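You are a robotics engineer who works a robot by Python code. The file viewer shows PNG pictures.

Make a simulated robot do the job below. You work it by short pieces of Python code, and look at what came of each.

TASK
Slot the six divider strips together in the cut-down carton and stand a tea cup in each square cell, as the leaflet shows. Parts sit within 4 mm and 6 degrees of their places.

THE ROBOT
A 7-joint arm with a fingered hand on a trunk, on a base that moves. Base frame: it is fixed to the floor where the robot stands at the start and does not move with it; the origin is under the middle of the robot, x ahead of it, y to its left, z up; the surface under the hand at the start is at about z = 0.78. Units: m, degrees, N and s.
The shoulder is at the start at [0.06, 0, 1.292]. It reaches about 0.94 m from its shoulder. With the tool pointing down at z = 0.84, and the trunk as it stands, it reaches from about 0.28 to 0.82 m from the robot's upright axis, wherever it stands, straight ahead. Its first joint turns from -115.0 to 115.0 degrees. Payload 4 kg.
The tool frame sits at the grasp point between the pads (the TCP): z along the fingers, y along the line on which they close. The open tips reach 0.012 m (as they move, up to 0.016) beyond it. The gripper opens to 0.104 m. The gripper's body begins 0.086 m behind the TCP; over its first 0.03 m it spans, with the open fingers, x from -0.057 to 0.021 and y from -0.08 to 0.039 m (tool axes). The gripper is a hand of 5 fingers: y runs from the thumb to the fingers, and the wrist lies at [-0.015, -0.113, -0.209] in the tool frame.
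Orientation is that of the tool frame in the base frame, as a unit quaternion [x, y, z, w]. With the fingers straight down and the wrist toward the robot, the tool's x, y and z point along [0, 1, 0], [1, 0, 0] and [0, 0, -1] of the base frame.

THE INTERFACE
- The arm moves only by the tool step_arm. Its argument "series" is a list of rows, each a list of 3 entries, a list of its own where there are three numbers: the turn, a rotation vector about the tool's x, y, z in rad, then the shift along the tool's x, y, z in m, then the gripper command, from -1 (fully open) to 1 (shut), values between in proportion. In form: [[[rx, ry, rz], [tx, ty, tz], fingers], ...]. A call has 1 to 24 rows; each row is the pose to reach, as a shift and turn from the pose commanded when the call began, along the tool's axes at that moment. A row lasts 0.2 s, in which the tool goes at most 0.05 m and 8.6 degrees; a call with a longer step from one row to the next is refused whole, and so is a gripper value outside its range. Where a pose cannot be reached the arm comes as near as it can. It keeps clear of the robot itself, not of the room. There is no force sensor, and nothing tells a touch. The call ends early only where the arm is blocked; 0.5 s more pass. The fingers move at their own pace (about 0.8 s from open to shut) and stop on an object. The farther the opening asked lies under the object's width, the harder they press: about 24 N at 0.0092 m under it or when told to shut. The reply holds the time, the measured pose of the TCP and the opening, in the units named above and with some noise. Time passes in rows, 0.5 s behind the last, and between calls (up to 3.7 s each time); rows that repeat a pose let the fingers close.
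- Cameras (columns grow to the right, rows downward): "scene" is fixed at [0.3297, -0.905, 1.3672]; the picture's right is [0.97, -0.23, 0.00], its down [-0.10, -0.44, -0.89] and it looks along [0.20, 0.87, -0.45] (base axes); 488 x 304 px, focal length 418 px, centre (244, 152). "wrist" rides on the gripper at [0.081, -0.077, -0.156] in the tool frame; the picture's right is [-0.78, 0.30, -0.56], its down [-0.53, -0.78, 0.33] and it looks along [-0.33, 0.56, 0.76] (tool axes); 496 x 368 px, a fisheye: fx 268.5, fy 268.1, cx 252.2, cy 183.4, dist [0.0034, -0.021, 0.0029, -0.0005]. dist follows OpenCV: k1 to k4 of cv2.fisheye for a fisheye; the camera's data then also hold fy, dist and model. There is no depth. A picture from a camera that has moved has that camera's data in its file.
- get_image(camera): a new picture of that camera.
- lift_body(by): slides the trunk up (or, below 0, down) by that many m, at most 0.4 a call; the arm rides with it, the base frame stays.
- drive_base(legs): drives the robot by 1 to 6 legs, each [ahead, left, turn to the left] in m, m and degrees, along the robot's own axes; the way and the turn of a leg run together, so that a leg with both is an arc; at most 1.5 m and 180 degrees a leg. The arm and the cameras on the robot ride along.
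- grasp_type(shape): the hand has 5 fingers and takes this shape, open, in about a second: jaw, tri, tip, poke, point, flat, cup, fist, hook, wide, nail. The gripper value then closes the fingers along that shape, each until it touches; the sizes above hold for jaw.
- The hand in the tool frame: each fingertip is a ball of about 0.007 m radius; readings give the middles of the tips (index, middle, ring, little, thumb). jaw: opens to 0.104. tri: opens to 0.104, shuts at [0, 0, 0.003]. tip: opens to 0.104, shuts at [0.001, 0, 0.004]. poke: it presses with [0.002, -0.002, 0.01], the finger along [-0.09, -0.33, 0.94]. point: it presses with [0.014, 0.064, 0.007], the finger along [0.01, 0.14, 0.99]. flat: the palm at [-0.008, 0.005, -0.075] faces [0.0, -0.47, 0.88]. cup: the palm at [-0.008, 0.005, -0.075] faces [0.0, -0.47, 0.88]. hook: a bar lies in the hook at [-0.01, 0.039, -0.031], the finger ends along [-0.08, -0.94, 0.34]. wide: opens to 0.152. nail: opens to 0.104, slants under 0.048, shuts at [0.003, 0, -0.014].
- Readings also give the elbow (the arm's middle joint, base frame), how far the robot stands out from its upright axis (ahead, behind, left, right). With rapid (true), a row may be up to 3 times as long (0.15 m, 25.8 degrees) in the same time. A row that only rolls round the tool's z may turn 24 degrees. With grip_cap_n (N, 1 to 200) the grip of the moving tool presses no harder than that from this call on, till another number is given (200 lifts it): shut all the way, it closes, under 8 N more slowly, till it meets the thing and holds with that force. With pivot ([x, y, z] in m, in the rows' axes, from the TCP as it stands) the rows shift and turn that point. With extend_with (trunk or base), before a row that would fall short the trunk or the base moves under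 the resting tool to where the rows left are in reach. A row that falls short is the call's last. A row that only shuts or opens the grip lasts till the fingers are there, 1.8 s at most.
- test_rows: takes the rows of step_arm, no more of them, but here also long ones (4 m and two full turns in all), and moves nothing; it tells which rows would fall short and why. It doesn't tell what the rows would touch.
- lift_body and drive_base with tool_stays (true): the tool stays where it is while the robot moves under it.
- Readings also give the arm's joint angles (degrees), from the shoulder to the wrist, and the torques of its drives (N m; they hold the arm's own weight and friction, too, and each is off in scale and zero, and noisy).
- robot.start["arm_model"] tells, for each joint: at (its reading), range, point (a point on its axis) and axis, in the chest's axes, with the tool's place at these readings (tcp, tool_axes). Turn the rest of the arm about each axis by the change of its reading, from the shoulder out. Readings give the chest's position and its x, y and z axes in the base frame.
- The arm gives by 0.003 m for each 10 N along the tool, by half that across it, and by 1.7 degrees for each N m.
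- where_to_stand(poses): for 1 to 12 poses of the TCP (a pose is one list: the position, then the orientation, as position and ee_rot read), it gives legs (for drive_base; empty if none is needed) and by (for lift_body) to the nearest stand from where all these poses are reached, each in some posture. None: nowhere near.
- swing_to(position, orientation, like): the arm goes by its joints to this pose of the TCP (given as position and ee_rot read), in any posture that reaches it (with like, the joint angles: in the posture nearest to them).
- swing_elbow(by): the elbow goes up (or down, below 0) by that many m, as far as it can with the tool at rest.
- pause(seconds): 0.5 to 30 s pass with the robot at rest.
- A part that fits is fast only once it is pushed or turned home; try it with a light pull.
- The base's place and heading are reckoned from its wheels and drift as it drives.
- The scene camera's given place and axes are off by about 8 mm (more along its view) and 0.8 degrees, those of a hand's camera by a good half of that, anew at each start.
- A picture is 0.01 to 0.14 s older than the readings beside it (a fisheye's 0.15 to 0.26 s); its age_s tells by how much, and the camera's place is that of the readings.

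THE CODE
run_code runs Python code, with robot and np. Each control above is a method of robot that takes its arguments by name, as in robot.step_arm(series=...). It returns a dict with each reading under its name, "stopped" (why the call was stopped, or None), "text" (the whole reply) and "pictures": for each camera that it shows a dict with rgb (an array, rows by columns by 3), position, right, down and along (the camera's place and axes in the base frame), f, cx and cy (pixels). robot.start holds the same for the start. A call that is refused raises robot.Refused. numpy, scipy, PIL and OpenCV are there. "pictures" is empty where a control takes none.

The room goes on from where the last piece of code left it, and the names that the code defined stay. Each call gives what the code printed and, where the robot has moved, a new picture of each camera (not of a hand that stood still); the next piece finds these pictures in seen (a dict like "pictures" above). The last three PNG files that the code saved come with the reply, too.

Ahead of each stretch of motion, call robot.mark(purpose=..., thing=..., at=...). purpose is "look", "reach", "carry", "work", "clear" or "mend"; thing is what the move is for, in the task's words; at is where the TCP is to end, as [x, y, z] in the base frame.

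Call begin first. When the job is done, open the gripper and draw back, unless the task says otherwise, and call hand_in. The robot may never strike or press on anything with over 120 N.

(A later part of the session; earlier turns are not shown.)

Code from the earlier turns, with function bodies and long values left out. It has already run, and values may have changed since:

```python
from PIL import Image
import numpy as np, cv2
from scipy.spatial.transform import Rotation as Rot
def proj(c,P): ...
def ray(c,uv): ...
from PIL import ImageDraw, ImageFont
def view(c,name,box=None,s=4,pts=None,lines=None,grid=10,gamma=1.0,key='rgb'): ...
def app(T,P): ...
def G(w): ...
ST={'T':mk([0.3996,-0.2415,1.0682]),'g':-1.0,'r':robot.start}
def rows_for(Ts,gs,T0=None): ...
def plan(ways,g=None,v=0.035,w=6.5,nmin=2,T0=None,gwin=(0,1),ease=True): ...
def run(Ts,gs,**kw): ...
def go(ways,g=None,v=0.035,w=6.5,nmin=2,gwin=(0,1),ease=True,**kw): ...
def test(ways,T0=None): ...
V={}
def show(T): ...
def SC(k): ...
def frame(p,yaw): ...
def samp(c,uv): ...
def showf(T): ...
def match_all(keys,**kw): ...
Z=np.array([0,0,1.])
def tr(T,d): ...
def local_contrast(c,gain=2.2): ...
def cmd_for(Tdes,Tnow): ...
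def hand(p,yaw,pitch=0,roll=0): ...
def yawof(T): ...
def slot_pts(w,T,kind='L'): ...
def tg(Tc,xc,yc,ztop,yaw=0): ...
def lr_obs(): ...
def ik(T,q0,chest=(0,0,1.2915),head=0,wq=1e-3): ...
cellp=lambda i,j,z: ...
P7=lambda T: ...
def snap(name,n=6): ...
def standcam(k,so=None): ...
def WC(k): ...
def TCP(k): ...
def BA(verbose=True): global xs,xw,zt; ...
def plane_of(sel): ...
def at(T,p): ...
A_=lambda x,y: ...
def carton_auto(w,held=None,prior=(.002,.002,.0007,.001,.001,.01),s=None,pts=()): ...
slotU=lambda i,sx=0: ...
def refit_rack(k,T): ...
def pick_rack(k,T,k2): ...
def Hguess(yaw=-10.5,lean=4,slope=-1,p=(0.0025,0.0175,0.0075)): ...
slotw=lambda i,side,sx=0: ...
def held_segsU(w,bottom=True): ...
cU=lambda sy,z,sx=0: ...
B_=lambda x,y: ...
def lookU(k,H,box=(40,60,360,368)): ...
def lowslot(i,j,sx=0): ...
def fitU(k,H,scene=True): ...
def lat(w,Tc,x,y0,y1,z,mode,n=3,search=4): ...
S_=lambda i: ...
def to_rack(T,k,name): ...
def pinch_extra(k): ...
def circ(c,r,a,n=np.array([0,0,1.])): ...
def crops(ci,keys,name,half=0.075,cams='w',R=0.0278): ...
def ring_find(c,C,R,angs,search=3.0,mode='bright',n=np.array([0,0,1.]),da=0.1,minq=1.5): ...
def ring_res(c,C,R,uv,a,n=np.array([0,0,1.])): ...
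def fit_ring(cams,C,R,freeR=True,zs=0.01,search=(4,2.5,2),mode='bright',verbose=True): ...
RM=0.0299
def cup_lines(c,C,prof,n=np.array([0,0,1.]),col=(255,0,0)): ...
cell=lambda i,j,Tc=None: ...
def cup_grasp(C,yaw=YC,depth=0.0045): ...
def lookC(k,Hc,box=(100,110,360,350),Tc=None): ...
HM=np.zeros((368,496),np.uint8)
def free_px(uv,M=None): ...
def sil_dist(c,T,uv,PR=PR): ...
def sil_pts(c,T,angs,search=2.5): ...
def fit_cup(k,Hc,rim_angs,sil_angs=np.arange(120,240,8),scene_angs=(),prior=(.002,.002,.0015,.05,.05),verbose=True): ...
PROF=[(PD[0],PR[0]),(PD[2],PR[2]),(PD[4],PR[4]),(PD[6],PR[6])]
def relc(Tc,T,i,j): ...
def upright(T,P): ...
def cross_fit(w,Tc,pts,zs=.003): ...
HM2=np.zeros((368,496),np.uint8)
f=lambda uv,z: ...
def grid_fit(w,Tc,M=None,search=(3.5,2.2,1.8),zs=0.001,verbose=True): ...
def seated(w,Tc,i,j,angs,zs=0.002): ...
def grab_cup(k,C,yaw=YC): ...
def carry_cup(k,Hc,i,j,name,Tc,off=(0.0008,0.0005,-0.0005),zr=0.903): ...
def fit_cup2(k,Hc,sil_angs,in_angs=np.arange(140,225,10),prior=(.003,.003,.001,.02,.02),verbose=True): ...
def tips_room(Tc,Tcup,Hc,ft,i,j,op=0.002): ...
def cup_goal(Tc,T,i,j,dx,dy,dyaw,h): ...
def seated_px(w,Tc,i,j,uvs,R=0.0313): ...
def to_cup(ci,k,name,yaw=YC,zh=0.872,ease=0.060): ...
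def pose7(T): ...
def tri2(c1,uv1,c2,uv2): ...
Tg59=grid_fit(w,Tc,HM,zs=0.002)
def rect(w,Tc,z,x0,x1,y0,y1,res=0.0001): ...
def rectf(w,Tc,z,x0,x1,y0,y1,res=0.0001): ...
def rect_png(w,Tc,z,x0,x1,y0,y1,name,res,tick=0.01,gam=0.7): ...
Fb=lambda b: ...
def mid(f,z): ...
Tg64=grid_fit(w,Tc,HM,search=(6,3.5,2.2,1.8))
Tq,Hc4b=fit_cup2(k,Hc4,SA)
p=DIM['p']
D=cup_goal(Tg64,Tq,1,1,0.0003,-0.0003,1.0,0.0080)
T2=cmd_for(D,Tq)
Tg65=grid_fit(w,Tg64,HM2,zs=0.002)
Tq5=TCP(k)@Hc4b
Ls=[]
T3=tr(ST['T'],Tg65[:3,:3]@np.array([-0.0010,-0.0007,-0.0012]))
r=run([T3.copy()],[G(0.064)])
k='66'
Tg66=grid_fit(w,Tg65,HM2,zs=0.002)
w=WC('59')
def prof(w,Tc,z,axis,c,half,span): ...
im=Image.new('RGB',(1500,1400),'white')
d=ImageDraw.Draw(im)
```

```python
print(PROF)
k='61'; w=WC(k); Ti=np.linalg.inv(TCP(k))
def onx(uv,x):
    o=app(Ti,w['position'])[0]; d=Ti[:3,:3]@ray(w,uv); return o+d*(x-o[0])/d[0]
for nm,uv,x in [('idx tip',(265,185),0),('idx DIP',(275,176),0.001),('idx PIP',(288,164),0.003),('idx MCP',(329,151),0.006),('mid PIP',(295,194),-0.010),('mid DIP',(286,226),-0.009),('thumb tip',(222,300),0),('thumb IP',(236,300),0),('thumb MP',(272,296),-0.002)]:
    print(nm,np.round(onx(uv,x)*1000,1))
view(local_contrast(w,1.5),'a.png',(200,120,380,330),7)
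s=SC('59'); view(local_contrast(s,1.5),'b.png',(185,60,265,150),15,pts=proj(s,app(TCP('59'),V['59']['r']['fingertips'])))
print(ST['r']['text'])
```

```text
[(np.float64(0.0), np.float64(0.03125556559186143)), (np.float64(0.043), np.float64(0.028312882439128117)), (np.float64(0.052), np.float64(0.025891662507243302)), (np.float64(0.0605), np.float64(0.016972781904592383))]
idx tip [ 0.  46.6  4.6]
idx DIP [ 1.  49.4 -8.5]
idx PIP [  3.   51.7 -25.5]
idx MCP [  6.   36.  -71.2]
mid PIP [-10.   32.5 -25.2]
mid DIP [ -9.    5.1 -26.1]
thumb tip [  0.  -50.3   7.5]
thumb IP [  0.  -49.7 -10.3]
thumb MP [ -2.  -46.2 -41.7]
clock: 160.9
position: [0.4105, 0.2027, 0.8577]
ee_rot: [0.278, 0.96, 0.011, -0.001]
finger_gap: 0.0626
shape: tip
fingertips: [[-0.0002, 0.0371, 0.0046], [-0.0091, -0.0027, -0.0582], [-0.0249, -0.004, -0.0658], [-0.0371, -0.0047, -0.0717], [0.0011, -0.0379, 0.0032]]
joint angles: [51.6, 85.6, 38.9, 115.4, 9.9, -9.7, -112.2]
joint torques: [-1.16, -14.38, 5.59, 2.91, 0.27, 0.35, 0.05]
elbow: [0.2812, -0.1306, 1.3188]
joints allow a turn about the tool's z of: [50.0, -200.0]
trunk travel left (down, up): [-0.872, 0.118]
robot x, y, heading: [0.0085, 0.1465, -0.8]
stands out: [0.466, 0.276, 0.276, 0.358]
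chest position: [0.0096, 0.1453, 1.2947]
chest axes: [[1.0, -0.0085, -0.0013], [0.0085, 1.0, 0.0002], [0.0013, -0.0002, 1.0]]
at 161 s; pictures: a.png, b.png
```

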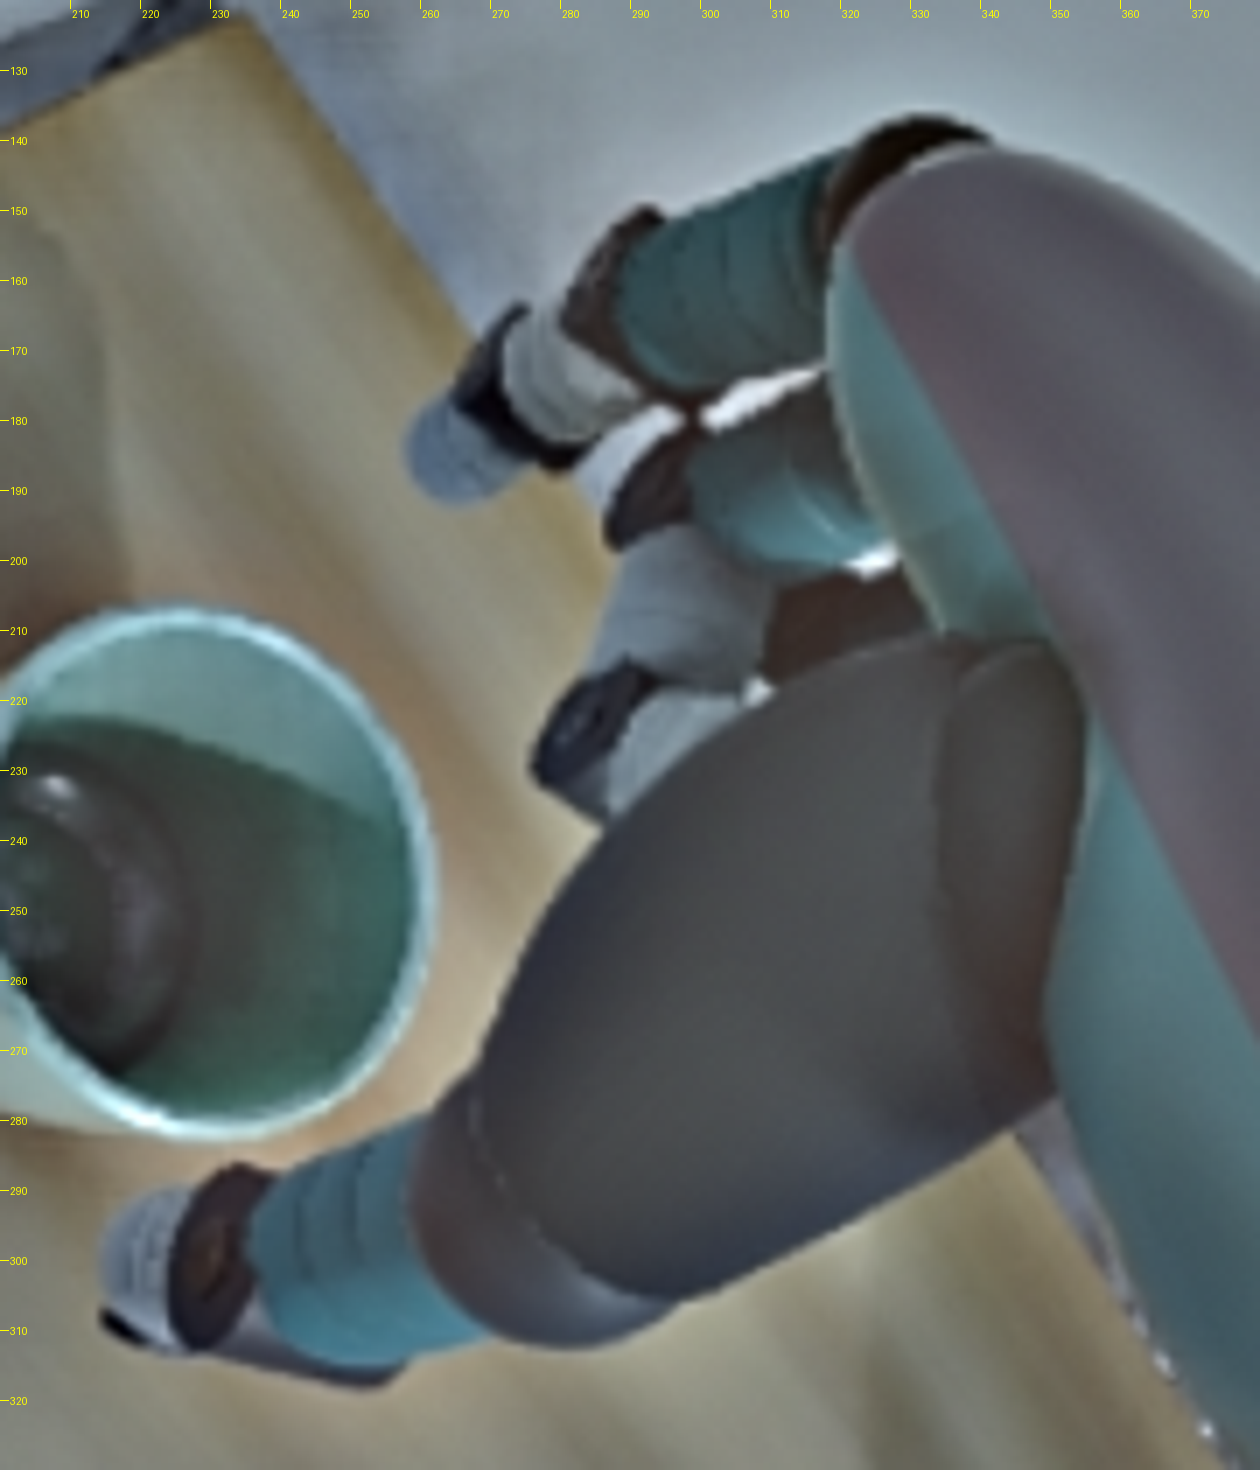

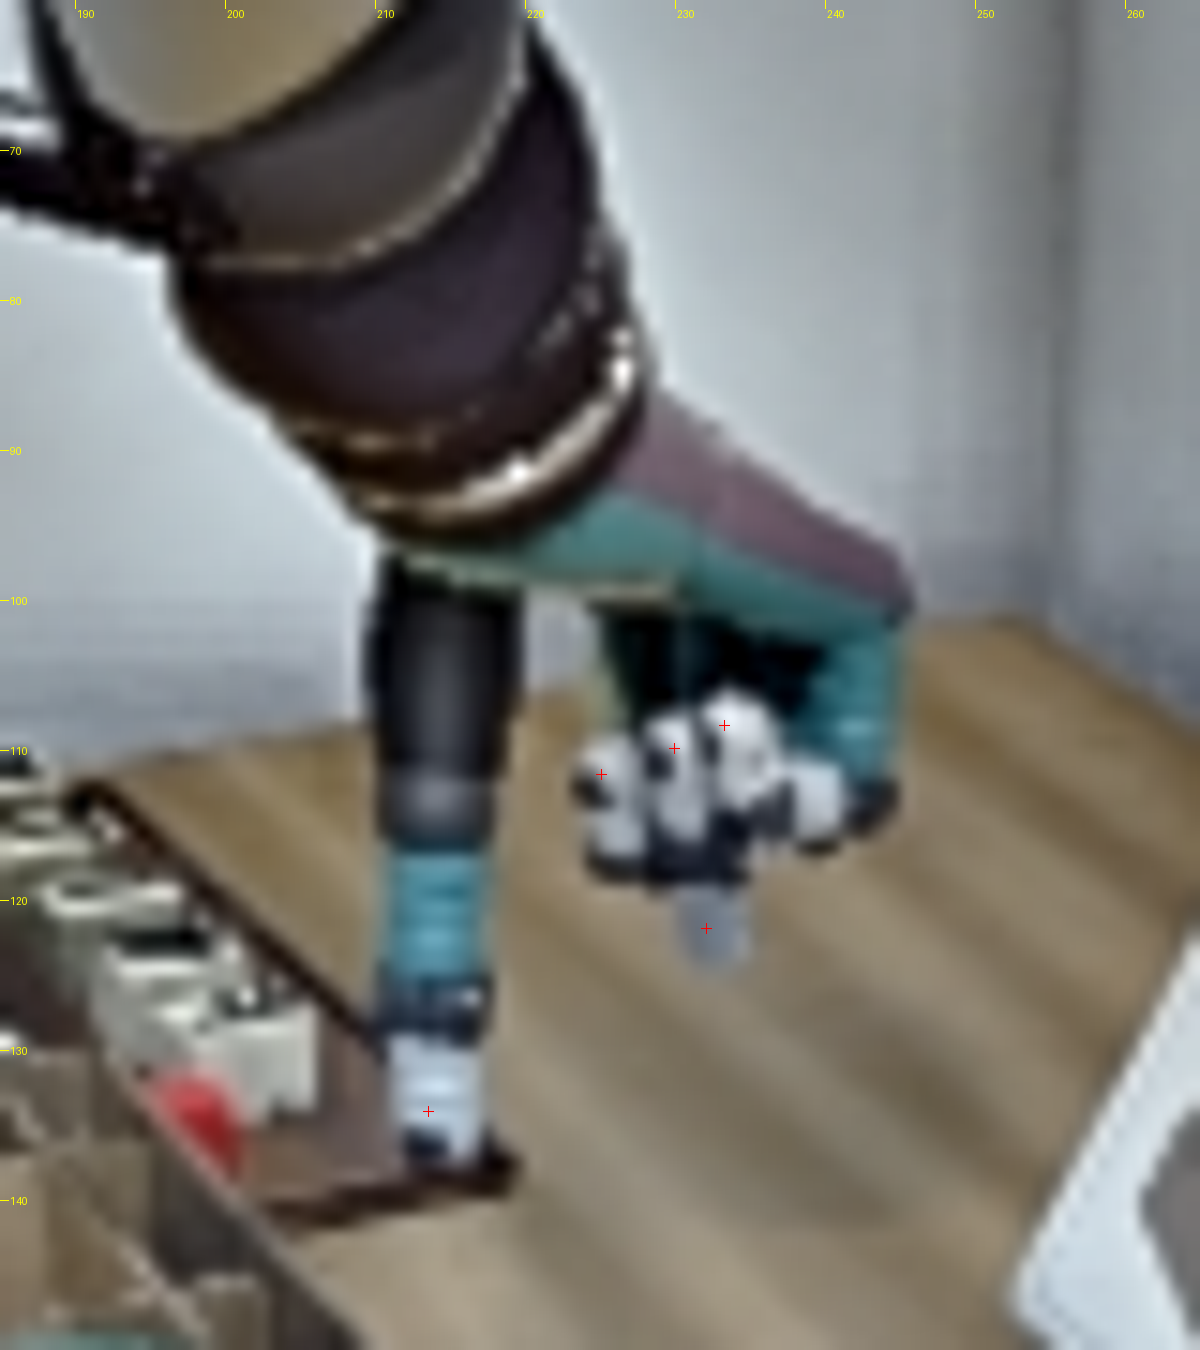

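```python
Tg=frame([0.3868,0.1582,0.782],11.4)          # grid as seen from this stand
TH=np.array([0.0,-0.060,0.002])
def hand_spheres(op):
    y=op/2+0.0075; S=[]
    def seg(a,b,ra,rb,n=5): return [(np.array(a)+(np.array(b)-np.array(a))*t,ra+(rb-ra)*t) for t in np.linspace(0,1,n)]
    tip=[0,-y,0.0025]; ip=[0,-y+0.001+0.05*(y-0.05),-0.0115]; mp=[-0.002,-0.046-0.55*(y-0.05),-0.042]
    th=seg(tip,ip,.0077,.0093,3)+seg(ip,mp,.0093,.011,6)+seg(mp,[-0.004,-0.042,-0.09],.012,.015)
    ix=seg([0,y-.0005,.004],[.002,.0517+.65*(y-.05),-.0255],.0065,.009)+seg([.002,.0517+.65*(y-.05),-.0255],[.006,.036,-.071],.009,.01)
    ot=[]
    for x,z in[(-.010,-.025),(-.027,-.031),(-.043,-.042)]: ot+=seg([x,.033,z],[x,.003,z-.001],.0095,.009)
    return th,ix+ot
def clear_to_carton(P,r,cups):
    q=app(np.linalg.inv(Tg),P)[0]; x,y,z=q; d=[]
    def box(c,h): e=np.abs(q-c)-h; return np.linalg.norm(np.maximum(e,0))+min(e.max(),0)
    for i in(-1,0,1): d+=[box([i*p,0,.035],[.0015,.101,.035]),box([0,i*p,.035],[.0915,.0015,.035])]
    for sg in(-1,1): d+=[box([sg*.0938,0,.038],[.0015,.1057,.0385]),box([0,sg*.1042,.038],[.0953,.0015,.0385])]
    dc=[]
    for c in cups:
        rho=np.hypot(x-c[0],y-c[1]); dep=0.0646-z
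        dc.append(np.hypot(max(abs(rho-0.0298)-0.0015,0),-dep) if dep<0 else abs(rho-(0.0298-0.069*dep))-0.0015)
    return min(d)-r,min(dc)-r
cen2=np.array([p/2-0.0008,-p/2-0.0007]); c2=cen2+[0.0031,-0.0027]
cups=[c2,np.array([-p/2,-p/2-.002]),np.array([-p/2,p/2-.0015]),np.array([p/2+.0015,p/2])]
u=(cen2-c2)/np.linalg.norm(cen2-c2); Dp=0.029
def thumb_at(xy,z,yaw=88,pitch=-27,roll=4,th=TH):
    T=hand([0,0,0],yaw,pitch,roll); T[:3,3]=app(Tg,[xy[0],xy[1],z])[0]-T[:3,:3]@th; return T
def chk(T,op,cups=cups):
    th,ot=hand_spheres(op); a=np.array([clear_to_carton(app(T,c)[0],r,cups) for c,r in th]); b=np.array([clear_to_carton(app(T,c)[0],r,cups) for c,r in ot])
    return 'thumb: strips %.1f, tip-cup %.1f, shaft-cup %.1f | fingers: %.1f'%(a[:,0].min()*1e3,a[0,1]*1e3,a[2:,1].min()*1e3,b.min()*1e3)
Ri=0.0283-0.069*Dp
for yaw,pitch,roll in[(57,-27,10),(75,-27,8),(88,-27,4),(88,-29,6),(100,-28,2)]:
    Tt=thumb_at(c2+u*(Ri-0.0077),0.0646-Dp,yaw,pitch,roll); print(yaw,pitch,roll,chk(Tt,0.104))
    q=np.array(ST['r']['joint angles'],float)
    for T in plan([tr(ST['T'],0.04*Z),tr(Tt,0.06*Z),Tt])[0]: q,e=ik(T,q,chest=(0.013,0.144,1.2947),head=-0.6,wq=1e-2)
    print('    ',round(e,2),np.round(q).astype(int).tolist())
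Tt=thumb_at(c2+u*(Ri-0.0077),0.0646-Dp,88,-28,5)
_=test([tr(ST['T'],0.04*Z),tr(Tt,0.06*Z),Tt])
```

```text
57 -27 10 thumb: strips 10.4, tip-cup -0.1, shaft-cup 0.8 | fingers: 5.3
     0.0 [71, 104, 44, 96, 5, 27, -124]
75 -27 8 thumb: strips 12.8, tip-cup -0.3, shaft-cup 1.8 | fingers: 9.4
     0.0 [61, 100, 42, 90, 3, 41, -127]
88 -27 4 thumb: strips 12.9, tip-cup -0.4, shaft-cup 1.8 | fingers: 12.0
     0.0 [57, 98, 41, 87, 0, 47, -130]
88 -29 6 thumb: strips 13.3, tip-cup -0.4, shaft-cup 2.3 | fingers: 12.9
     0.0 [56, 99, 41, 85, 1, 51, -130]
100 -28 2 thumb: strips 13.4, tip-cup -0.5, shaft-cup 2.2 | fingers: 14.3
     0.0 [52, 98, 40, 83, -3, 56, -134]
every row is in reach
fingertips at the last pose, as now bent (base frame): [[0.414, 0.226, 0.858], [0.427, 0.161, 0.894], [0.443, 0.157, 0.898], [0.455, 0.154, 0.901], [0.411, 0.159, 0.824]]
at 161 s; pictures: scene, wrist
```

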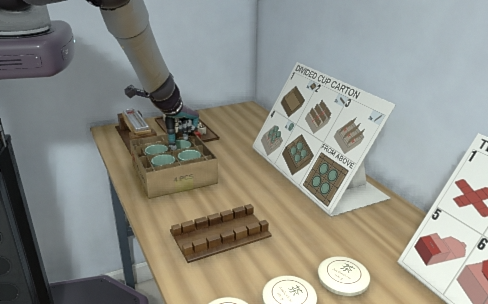

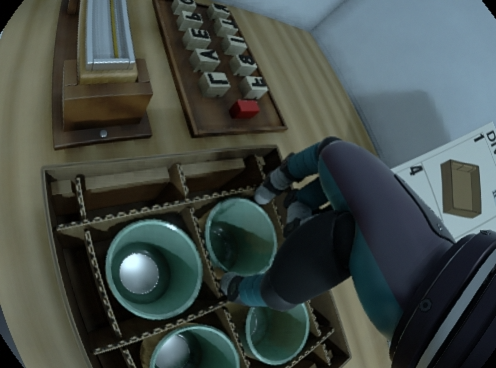

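```python
OR=dict(yaw=85,pitch=-28,roll=6)
T0=ST['T'].copy(); Tab=thumb_at(c2+u*0.003,0.07+0.016,**OR)
def blend(A,B,f,fr=None,dz=0):
    fr=f if fr is None else fr; R0=Rot.from_matrix(A[:3,:3]); rv=(R0.inv()*Rot.from_matrix(B[:3,:3])).as_rotvec(); T=np.eye(4)
    T[:3,:3]=(R0*Rot.from_rotvec(rv*fr)).as_matrix(); T[:3,3]=A[:3,3]+f*(B[:3,3]-A[:3,3])+dz*Z; return T
ways=[tr(T0,0.016*Z),blend(T0,Tab,0.15,0.15,0.030),blend(T0,Tab,0.6,0.65,0.026),Tab]
Ts,gs=plan(ways,v=0.02,w=5.5); n=len(Ts); Ts=[T0]+Ts
ops=[0.060]*4+list(np.linspace(0.060,0.104,n-4)[1:])+[0.104]*2; ops=ops[:len(Ts)]; gs=[G(o) for o in ops]
for T,o in zip(Ts,ops): print(np.round(T[:3,3],3),round(o,3),chk(T,o))
print(len(Ts),len(gs)); print(robot.test_rows(series=rows_for(Ts,gs))['text'])
```

```text
[0.414 0.201 0.86 ] 0.06 thumb: strips 1.7, tip-cup 4.9, shaft-cup 16.2 | fingers: 1.7
[0.414 0.201 0.864] 0.06 thumb: strips 4.1, tip-cup 8.1, shaft-cup 19.7 | fingers: 4.3
[0.414 0.201 0.875] 0.06 thumb: strips 13.5, tip-cup 18.3, shaft-cup 30.4 | fingers: 14.1
[0.416 0.199 0.891] 0.06 thumb: strips 27.3, tip-cup 33.0, shaft-cup 45.3 | fingers: 31.6
[0.418 0.196 0.899] 0.067 thumb: strips 32.4, tip-cup 39.3, shaft-cup 51.6 | fingers: 42.2
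[0.421 0.194 0.904] 0.075 thumb: strips 34.7, tip-cup 40.1, shaft-cup 52.1 | fingers: 50.3
[0.423 0.192 0.908] 0.082 thumb: strips 35.6, tip-cup 39.1, shaft-cup 51.2 | fingers: 56.4
[0.426 0.189 0.909] 0.089 thumb: strips 35.4, tip-cup 36.4, shaft-cup 48.6 | fingers: 61.2
[0.429 0.186 0.907] 0.097 thumb: strips 33.1, tip-cup 31.9, shaft-cup 43.9 | fingers: 64.0
[0.431 0.183 0.903] 0.104 thumb: strips 29.9, tip-cup 27.2, shaft-cup 37.7 | fingers: 64.4
[0.433 0.181 0.899] 0.104 thumb: strips 29.8, tip-cup 25.4, shaft-cup 34.3 | fingers: 60.9
[0.434 0.181 0.898] 0.104 thumb: strips 29.1, tip-cup 25.0, shaft-cup 32.9 | fingers: 59.3
12 12
every row is in reach
fingertips at the last pose, as now bent (base frame): [[0.432, 0.218, 0.908], [0.442, 0.152, 0.944], [0.459, 0.148, 0.948], [0.471, 0.144, 0.951], [0.426, 0.151, 0.874]]
at 161 s; pictures: scene, wrist
```

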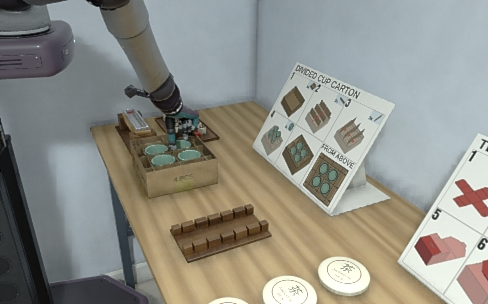

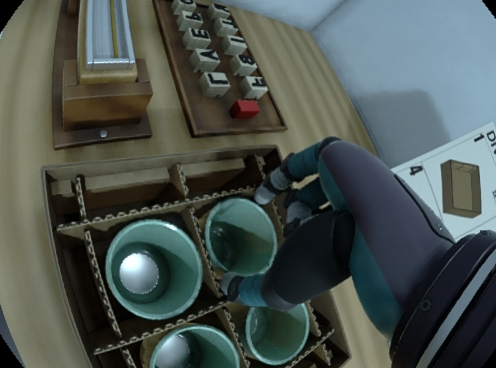

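```python
Tend=thumb_at(cen2+u*(Ri-0.0077),0.0646-Dp,**OR)
robot.mark(purpose='mend',thing='second tea cup, which landed in the corner of its cell',at=[float(v) for v in Tend[:3,3]])
r=run(Ts,gs); print(r['fingertips'])
k='67'; w,s=snap(k); match_all(['w'+k],sr=0.008); BA(False); w,s=WC(k),SC(k); print(show(TCP(k)),'|',show(ST['T']))
Ls=[]
for i in(-1,0,1):
    for A,B in[([i*p,-.1],[i*p,.1]),([-.0915,i*p],[.0915,i*p])]:
        Q=app(Tg,[[*(np.array(A)+(np.array(B)-A)*t),0.07] for t in np.linspace(0,1,15)]); Ls.append((proj(w,Q),(0,255,0)))
Ls+=[cup_lines(w,app(Tg,[*c,0.0646])[0],PROF)[0] for c in cups]
view(local_contrast(w,1.5),'a.png',(60,150,340,368),5.5,lines=Ls,pts=proj(w,app(TCP(k),r['fingertips'])))
view(local_contrast(s,1.5),'b.png',(110,60,250,205),9,pts=proj(s,app(TCP(k),r['fingertips'])))
```

```text
t 163.7 pos [0.4297, 0.1836, 0.8931] err(base mm) [-4.   2.8 -4.8] rot err(tool deg) [-0.39  0.12 -0.06] gap 0.0987 stopped None
   q [57.6, 91.7, 42.8, 90.9, 4.0, 49.0, -126.4] tau [-1.71, -15.98, 7.04, 1.57, 1.0, 0.82, 0.02] elbow [0.2525, -0.1523, 1.2787] chest z 1.2905
[[-0.0002, 0.0579, 0.0017], [-0.0079, -0.004, -0.0482], [-0.026, -0.0065, -0.0547], [-0.0362, -0.008, -0.0624], [0.0, -0.0595, 0.001]]
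w67 3; 
[0.4347 0.1814 0.8944] yaw,pitch,roll [ 84.7  -28.36   6.23] | [0.4337 0.1808 0.8979] yaw,pitch,roll [ 85. -28.   6.]
at 164 s; pictures: scene, wrist, a.png, b.png
```

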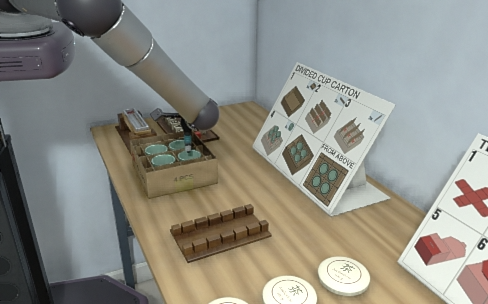

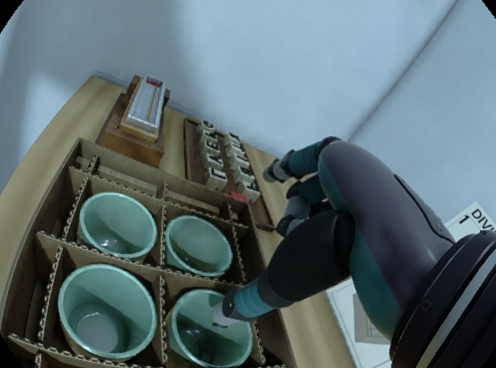

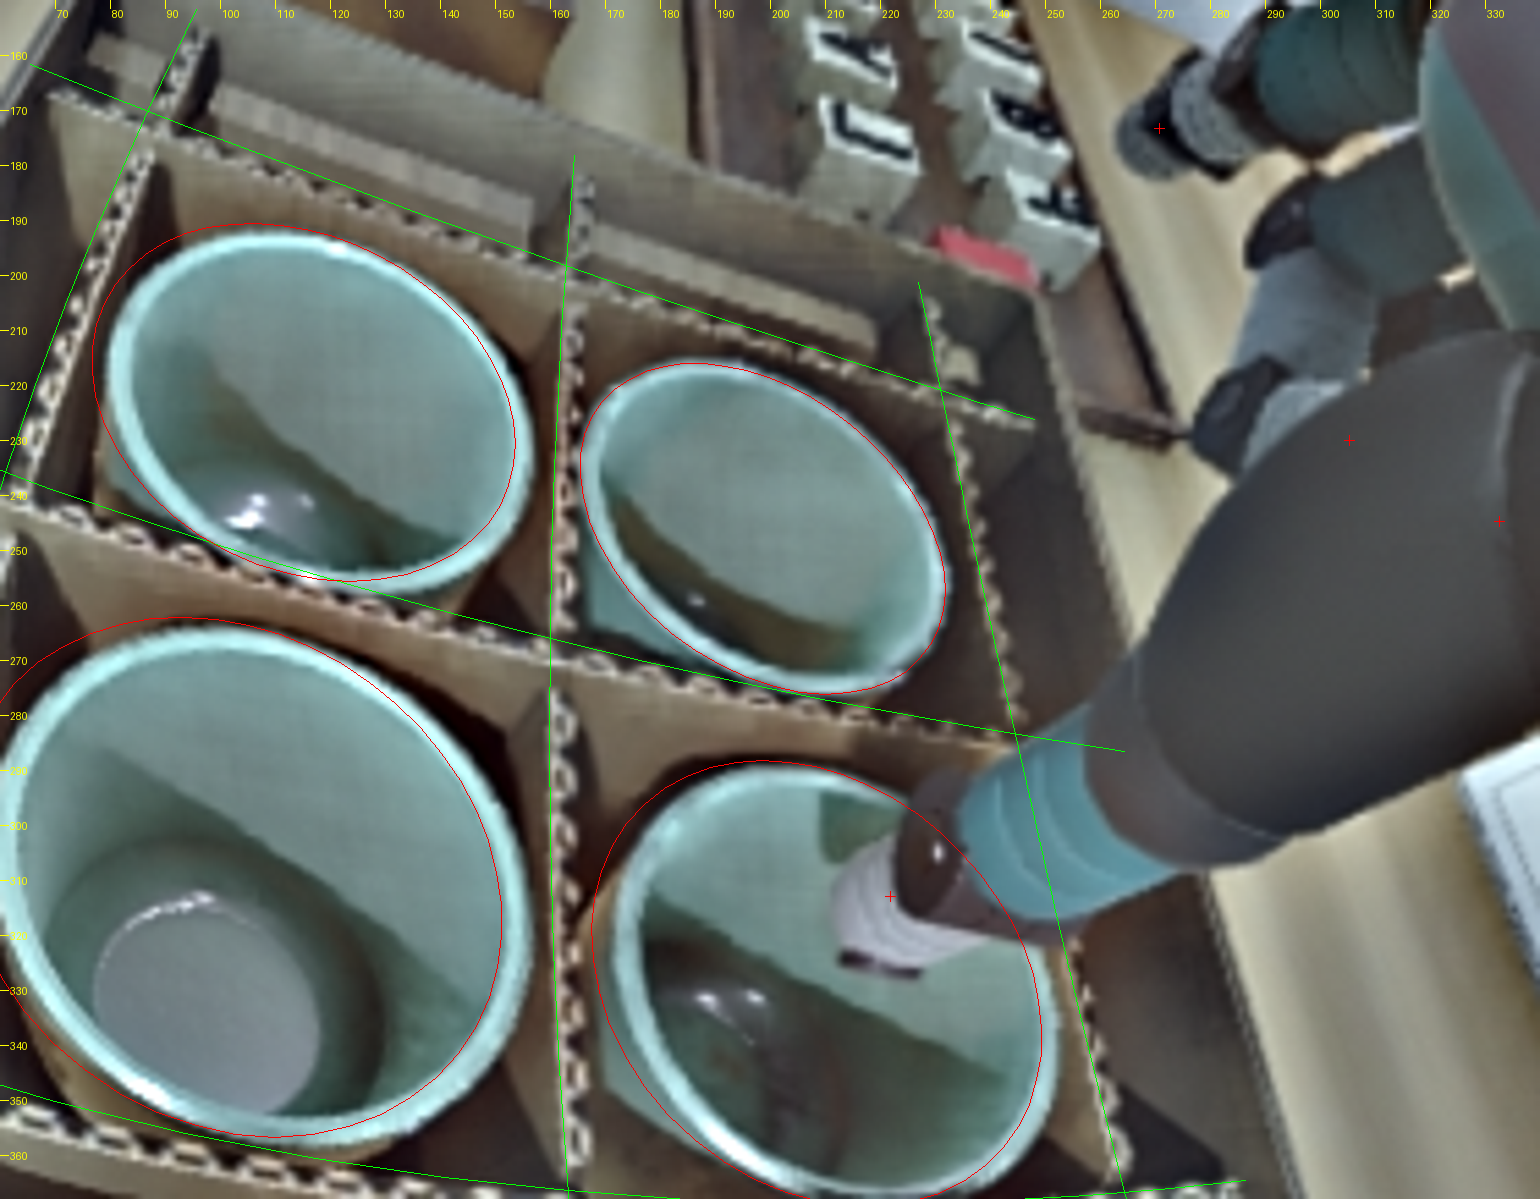

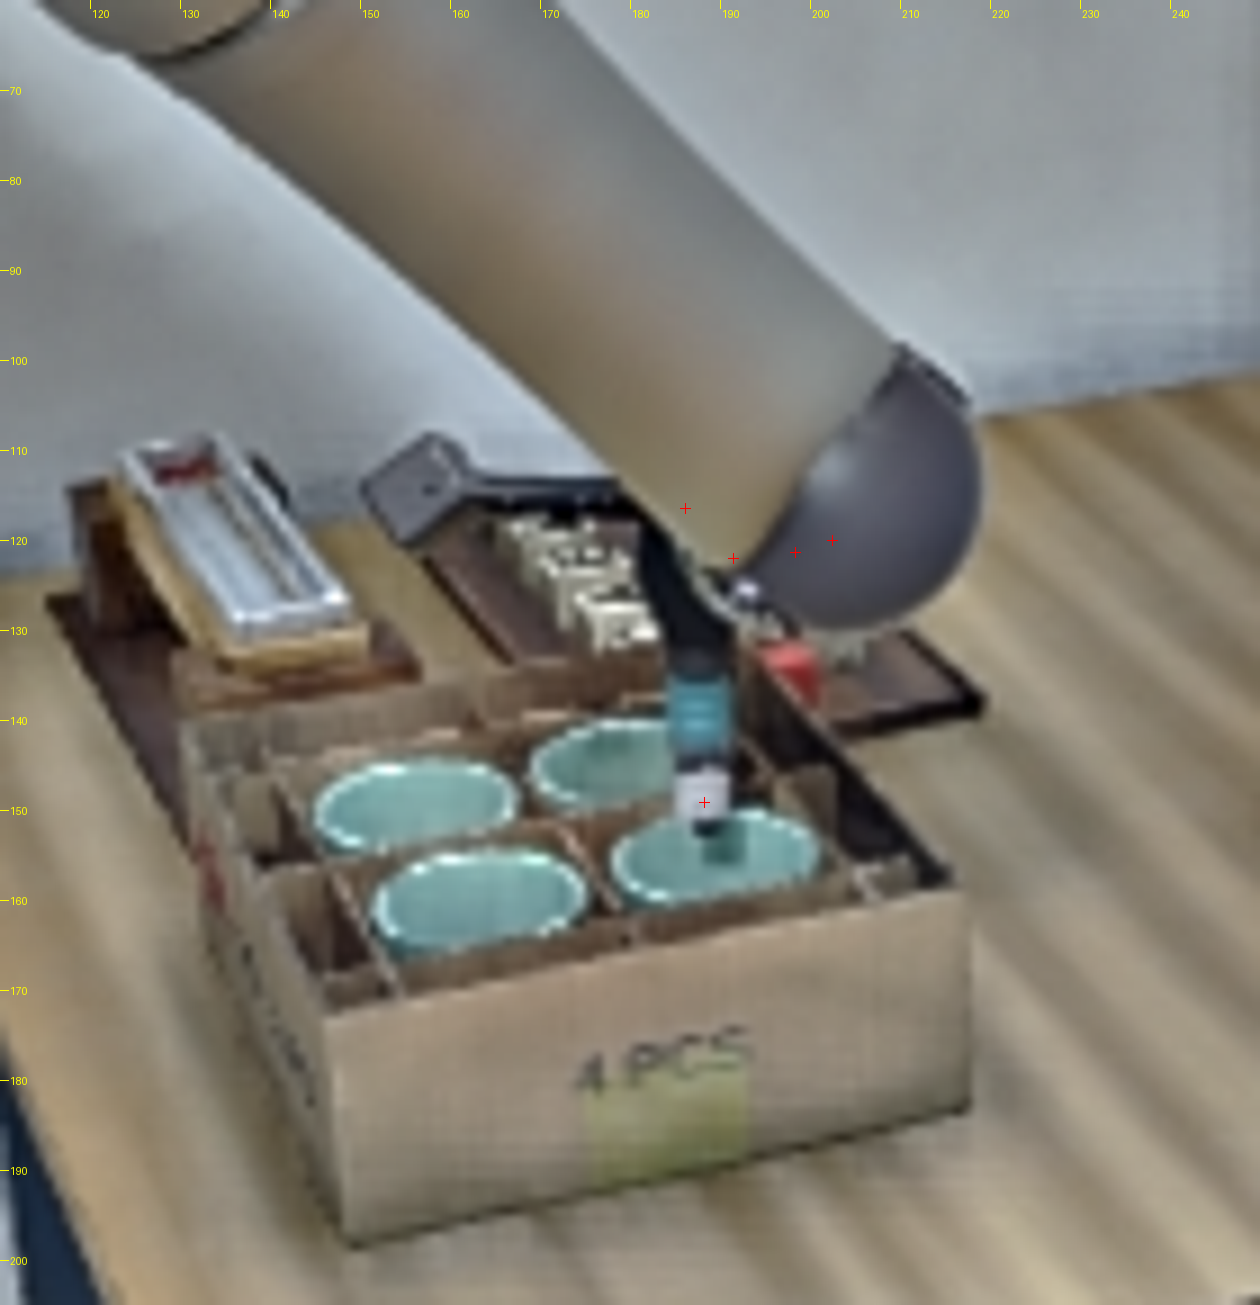

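```python
print(HM)
HM3=HM
w=WC('67')
Tg67=grid_fit(w,Tg,HM3,search=(6,3.5,2.2,1.8),zs=0.003)
def cups_in(w,Tc,M,ids=((1,-1),(-1,-1),(-1,1),(1,1)),guess=None,zs=0.0005,mode='bright'):
    out={}
    for (i,j) in ids:
        C0=app(Tc,[*(np.array([i,j])*p/2+(guess or {}).get((i,j),0)),0.0646])[0]; R_=RM if mode=='bright' else 0.0314
        angs=np.radians(np.arange(0,360,8.)); uv=proj(w,C0+R_*np.c_[np.cos(angs),np.sin(angs),0*angs]); ok=np.array([bool(free_px(q[None],M)) for q in uv])
        C,_=fit_ring([(w,angs[ok])],C0,R_,freeR=False,zs=zs,search=(3.5,2.2,1.6),mode=mode,verbose=False)
        q=(app(np.linalg.inv(Tc),C)[0]-[i*p/2,j*p/2,0.07])*1000; print((i,j),ok.sum(),np.round(q,1)); out[(i,j)]=C
    return out
Cs=cups_in(w,Tg67,HM3,guess={(1,-1):np.array([.002,-.003])})
Cs=cups_in(w,Tg67,HM3,guess={(1,-1):np.array([.002,-.003])},zs=0.003)
rect_png(w,Tg67,Tg67[2,3]+0.07,-0.1,0.1,-0.1,0.11,'a.png',0.00015)
print(np.round(app(np.linalg.inv(Tg67),w['position'])*1000,1))
```

```text
[[0 0 0 ... 0 0 0]
 [0 0 0 ... 0 0 0]
 [0 0 0 ... 0 0 0]
 ...
 [0 0 0 ... 1 1 1]
 [0 0 0 ... 1 1 1]
 [0 0 0 ... 1 1 1]]
grid [0.389  0.1563 0.7834] yaw, lean(about y), slope(about x) [11.38  0.    0.  ]
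    L-1 [(-57, -0.4), (-43, -0.6), (-28, -0.4), (-14, -0.3), (14, -0.4), (28, -0.4), (43, -0.3), (57, -0.2), (84, -0.2)]
    L0 [(-57, 0.1), (-43, 0.5), (-28, 0.5), (-14, 0.5), (14, 0.8), (28, 0.7), (43, 1.1), (57, 0.9), (84, 0.8)]
    L1 [(-57, -1.1), (-43, -0.6)]
    U-1 [(-84, 0.1), (-57, 0.3), (-43, 0.3)]
    U0 [(-84, -0.2), (-57, -0.4), (-43, 0.0), (-28, 0.0), (-14, 0.5), (14, 0.7)]
    U1 [(-84, -1.3), (-57, -1.2), (-43, -0.7), (-28, -0.4), (-14, 0.2), (14, 0.2), (28, 0.4)]
(1, -1) 32 [ 2.4 -2.2 -5.6]
(-1, -1) 45 [ 1.5 -1.2 -5.2]
(-1, 1) 45 [ 0.7 -1.2 -5.7]
(1, 1) 19 [-0.3  1.1 -5.4]
(1, -1) 32 [ 2.4 -2.2 -5.6]
(-1, -1) 45 [ 1.5 -1.2 -5.2]
(-1, 1) 45 [ 0.7 -1.  -5.9]
(1, 1) 19 [-0.5  0.9 -5.1]
[[ -53.5 -105.5  218.1]]
at 164 s; pictures: a.png
```

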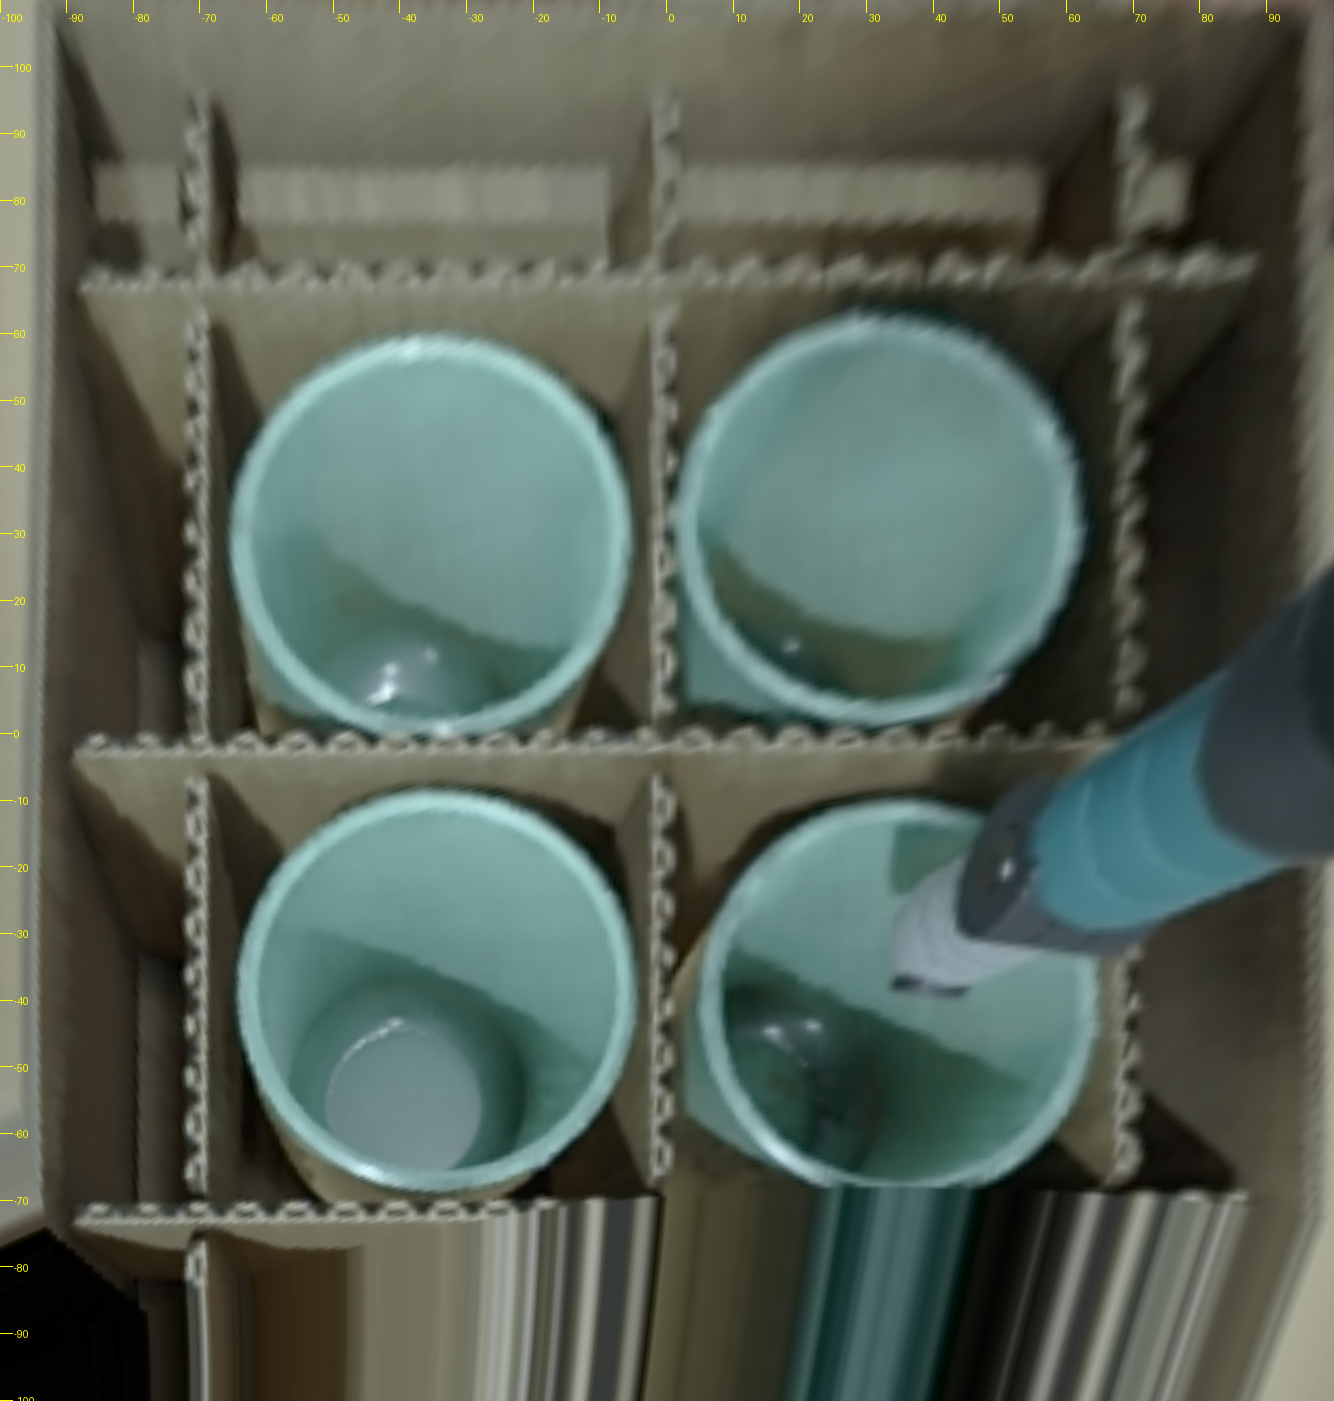

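```python
Tg=grid_fit(WC('67'),frame([0.388,0.1572,0.7812],11.7),HM3,search=(3.5,2.2,1.8),zs=0.00005,verbose=False); print(showf(Tg))
Cs=cups_in(WC('67'),Tg,HM3,ids=((1,-1),),guess={(1,-1):np.array([.002,-.003])})
c2=app(np.linalg.inv(Tg),Cs[(1,-1)])[0][:2]; cups[0]=c2
u=np.array([-0.76,0.65]); u/=np.linalg.norm(u); TH=np.array([0.0,-0.0595,0.001])
Tn=TCP('67'); OR2=dict(yaw=84.7,pitch=-28.36,roll=6.23)
Ta=thumb_at(c2+u*0.008,0.0646-0.008,th=TH,**OR2); Tb=thumb_at(c2+u*(Ri-0.0077-0.005),0.0646-Dp+0.001,th=TH,**OR2)
print(chk(Ta,0.104)); print(chk(Tb,0.104))
r=go([cmd_for(Ta,Tn),cmd_for(Tb,Tn)],v=0.011,w=2); print(r['fingertips'])
k='68'; w,s=snap(k); w=WC(k); print(show(TCP(k)),'|',show(Tb))
view(local_contrast(w,1.5),'a.png',(100,170,340,368),6.4,lines=[cup_lines(w,app(Tg,[*c,0.0646])[0],PROF)[0] for c in cups],pts=proj(w,app(TCP(k),r['fingertips'])))
```

```text
[0.389  0.1576 0.7812] yaw, lean(about y), slope(about x) [11.82  0.    0.  ]
(1, -1) 33 [ 2.  -3.5 -3.9]
thumb: strips 19.0, tip-cup 11.5, shaft-cup 13.1 | fingers: 30.0
thumb: strips 14.3, tip-cup 4.5, shaft-cup 6.7 | fingers: 10.7
t 165.3 pos [0.4204, 0.1864, 0.8475] err(base mm) [-5.4  1.7 -3. ] rot err(tool deg) [-0.17  0.08  0.06] gap 0.0987 stopped None
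   q [56.9, 98.0, 40.7, 86.1, 2.3, 48.6, -129.3] tau [-0.44, -15.73, 6.25, 2.28, 0.98, 0.72, 0.01] elbow [0.2536, -0.1476, 1.2405] chest z 1.2905
[[-0.0002, 0.0579, 0.0017], [-0.0079, -0.004, -0.0482], [-0.026, -0.0065, -0.0547], [-0.0362, -0.008, -0.0624], [0.0, -0.0595, 0.001]]
[0.4261 0.1831 0.8458] yaw,pitch,roll [ 84.77 -28.22   6.14] | [0.4268 0.1853 0.8469] yaw,pitch,roll [ 84.7  -28.36   6.23]
at 165 s; pictures: scene, wrist, a.png
```

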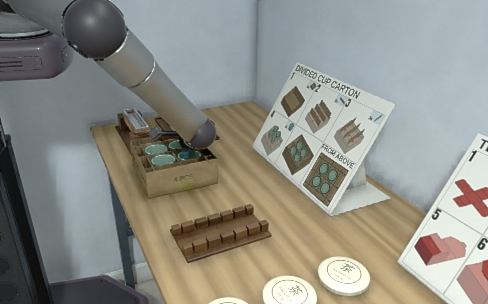

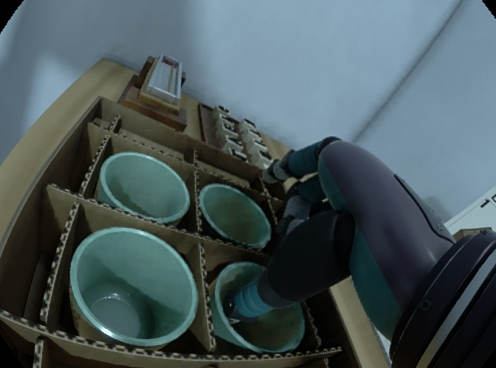

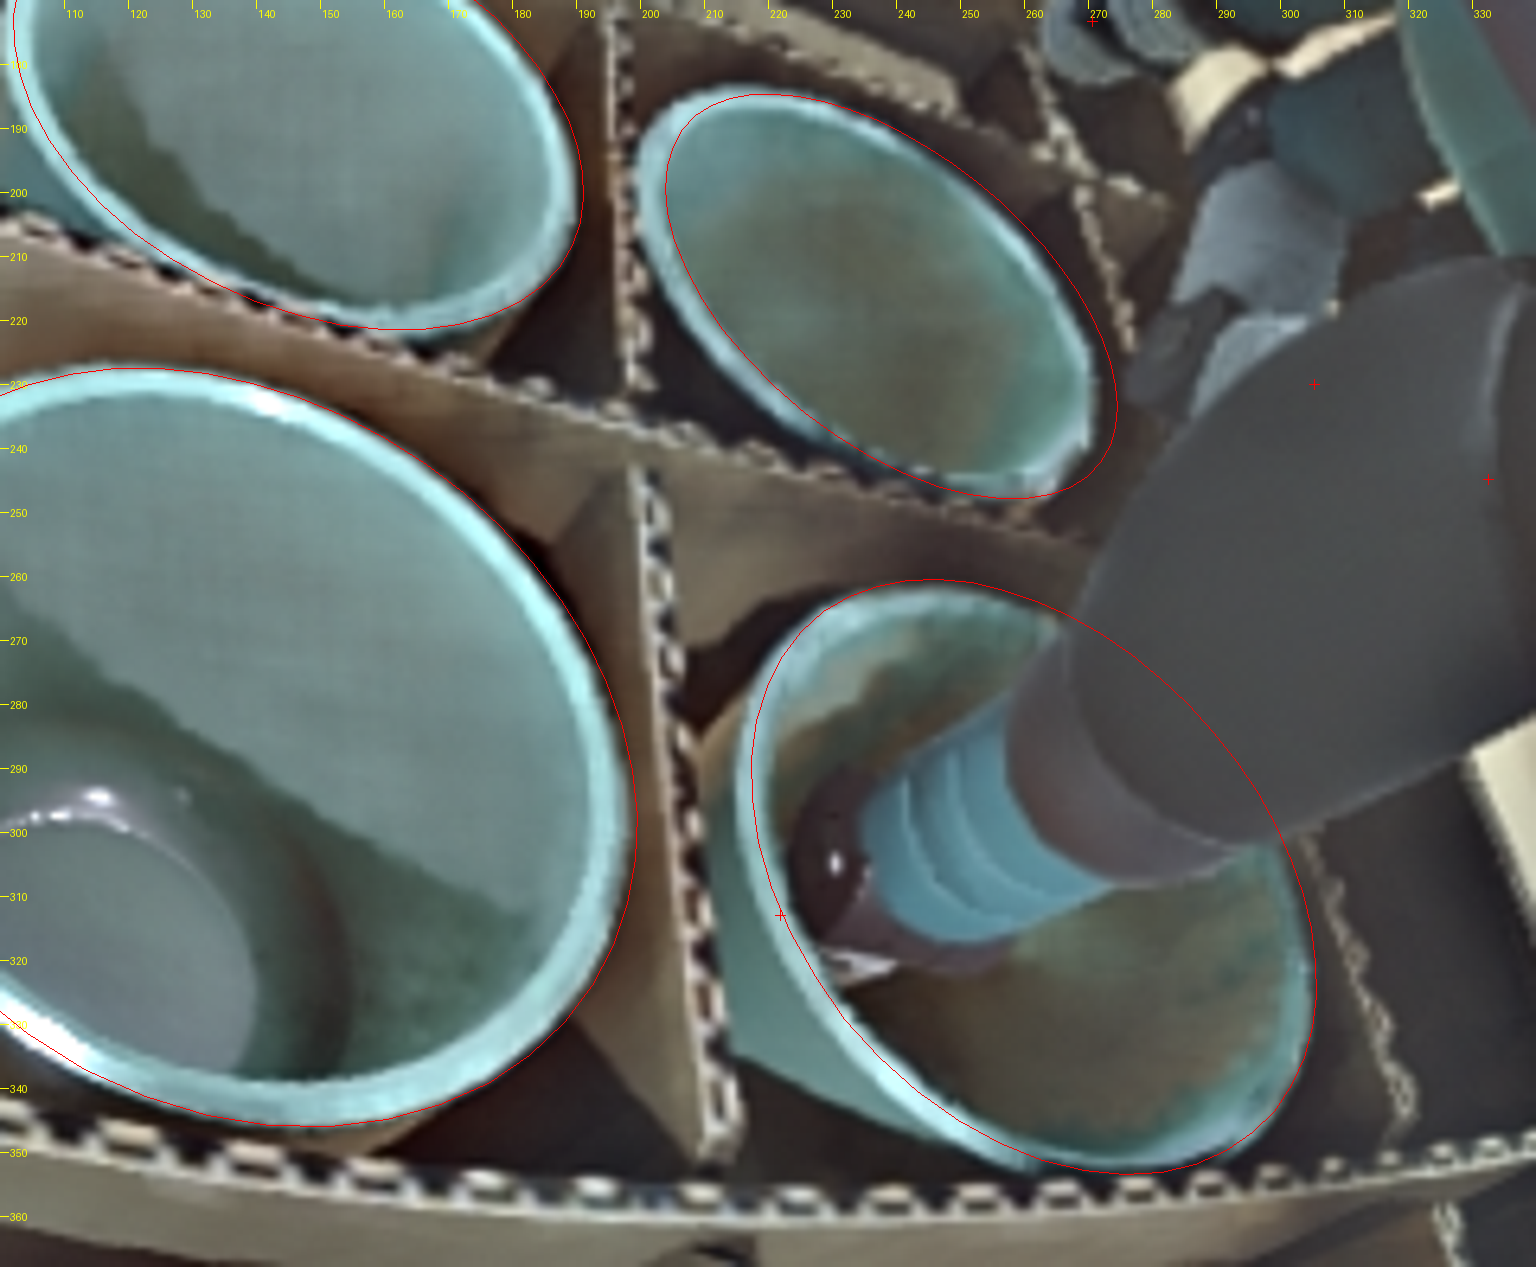

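```python
M3=HM.copy(); import cv2
cv2.fillPoly(M3,[np.array([[219,296],[232,283],[262,262],[300,280],[303,304],[255,328],[228,328]],np.int32)],1)
M4=np.zeros_like(HM); cv2.fillPoly(M4,[np.array([[262,262],[275,228],[280,140],[495,100],[495,367],[380,367],[335,292],[300,306],[275,312],[255,290]],np.int32)],1)
w=WC('68')
for mode in('bright','out'):
    Cs8=cups_in(w,Tg,M4,guess={(1,-1):np.array([.001,-.0035]),(1,1):np.array([-.002,.001])},zs=0.004,mode=mode)
    C=Cs8[(1,-1)]; tip=app(TCP('68'),TH)[0]; rel=Tg[:3,:3].T@(tip-C)*1000
    print(mode,'thumb tip rel. to the rim centre',np.round(rel,1),'along u',round(rel[:2]@u,1),'across',round(rel[0]*-u[1]+rel[1]*u[0],1),'gap',round(28.3+0.069*rel[2]-7.7-np.hypot(*rel[:2]),1))
view(local_contrast(w,1.5),'a.png',(190,240,330,368),11,lines=[cup_lines(w,C,PROF)[0]])
```

```text
(1, -1) 35 [ 0.1 -4.2 -4.8]
(-1, -1) 45 [ 0.   0.2 -7.7]
(-1, 1) 45 [-1.2 -1.5 -5.9]
(1, 1) 45 [-1.8  0.7 -6.4]
bright thumb tip rel. to the rim centre [ -9.6   7.4 -29.5] along u 12.1 across 0.6 gap 6.4
(1, -1) 35 [ 0.7 -4.6 -5.7]
(-1, -1) 45 [-1.  -2.  -5.6]
(-1, 1) 45 [-1.  -2.3 -5.4]
(1, 1) 45 [-2.6 -1.1 -5.2]
out thumb tip rel. to the rim centre [-10.1   7.8 -28.7] along u 12.8 across 0.6 gap 5.8
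at 165 s; pictures: a.png
```

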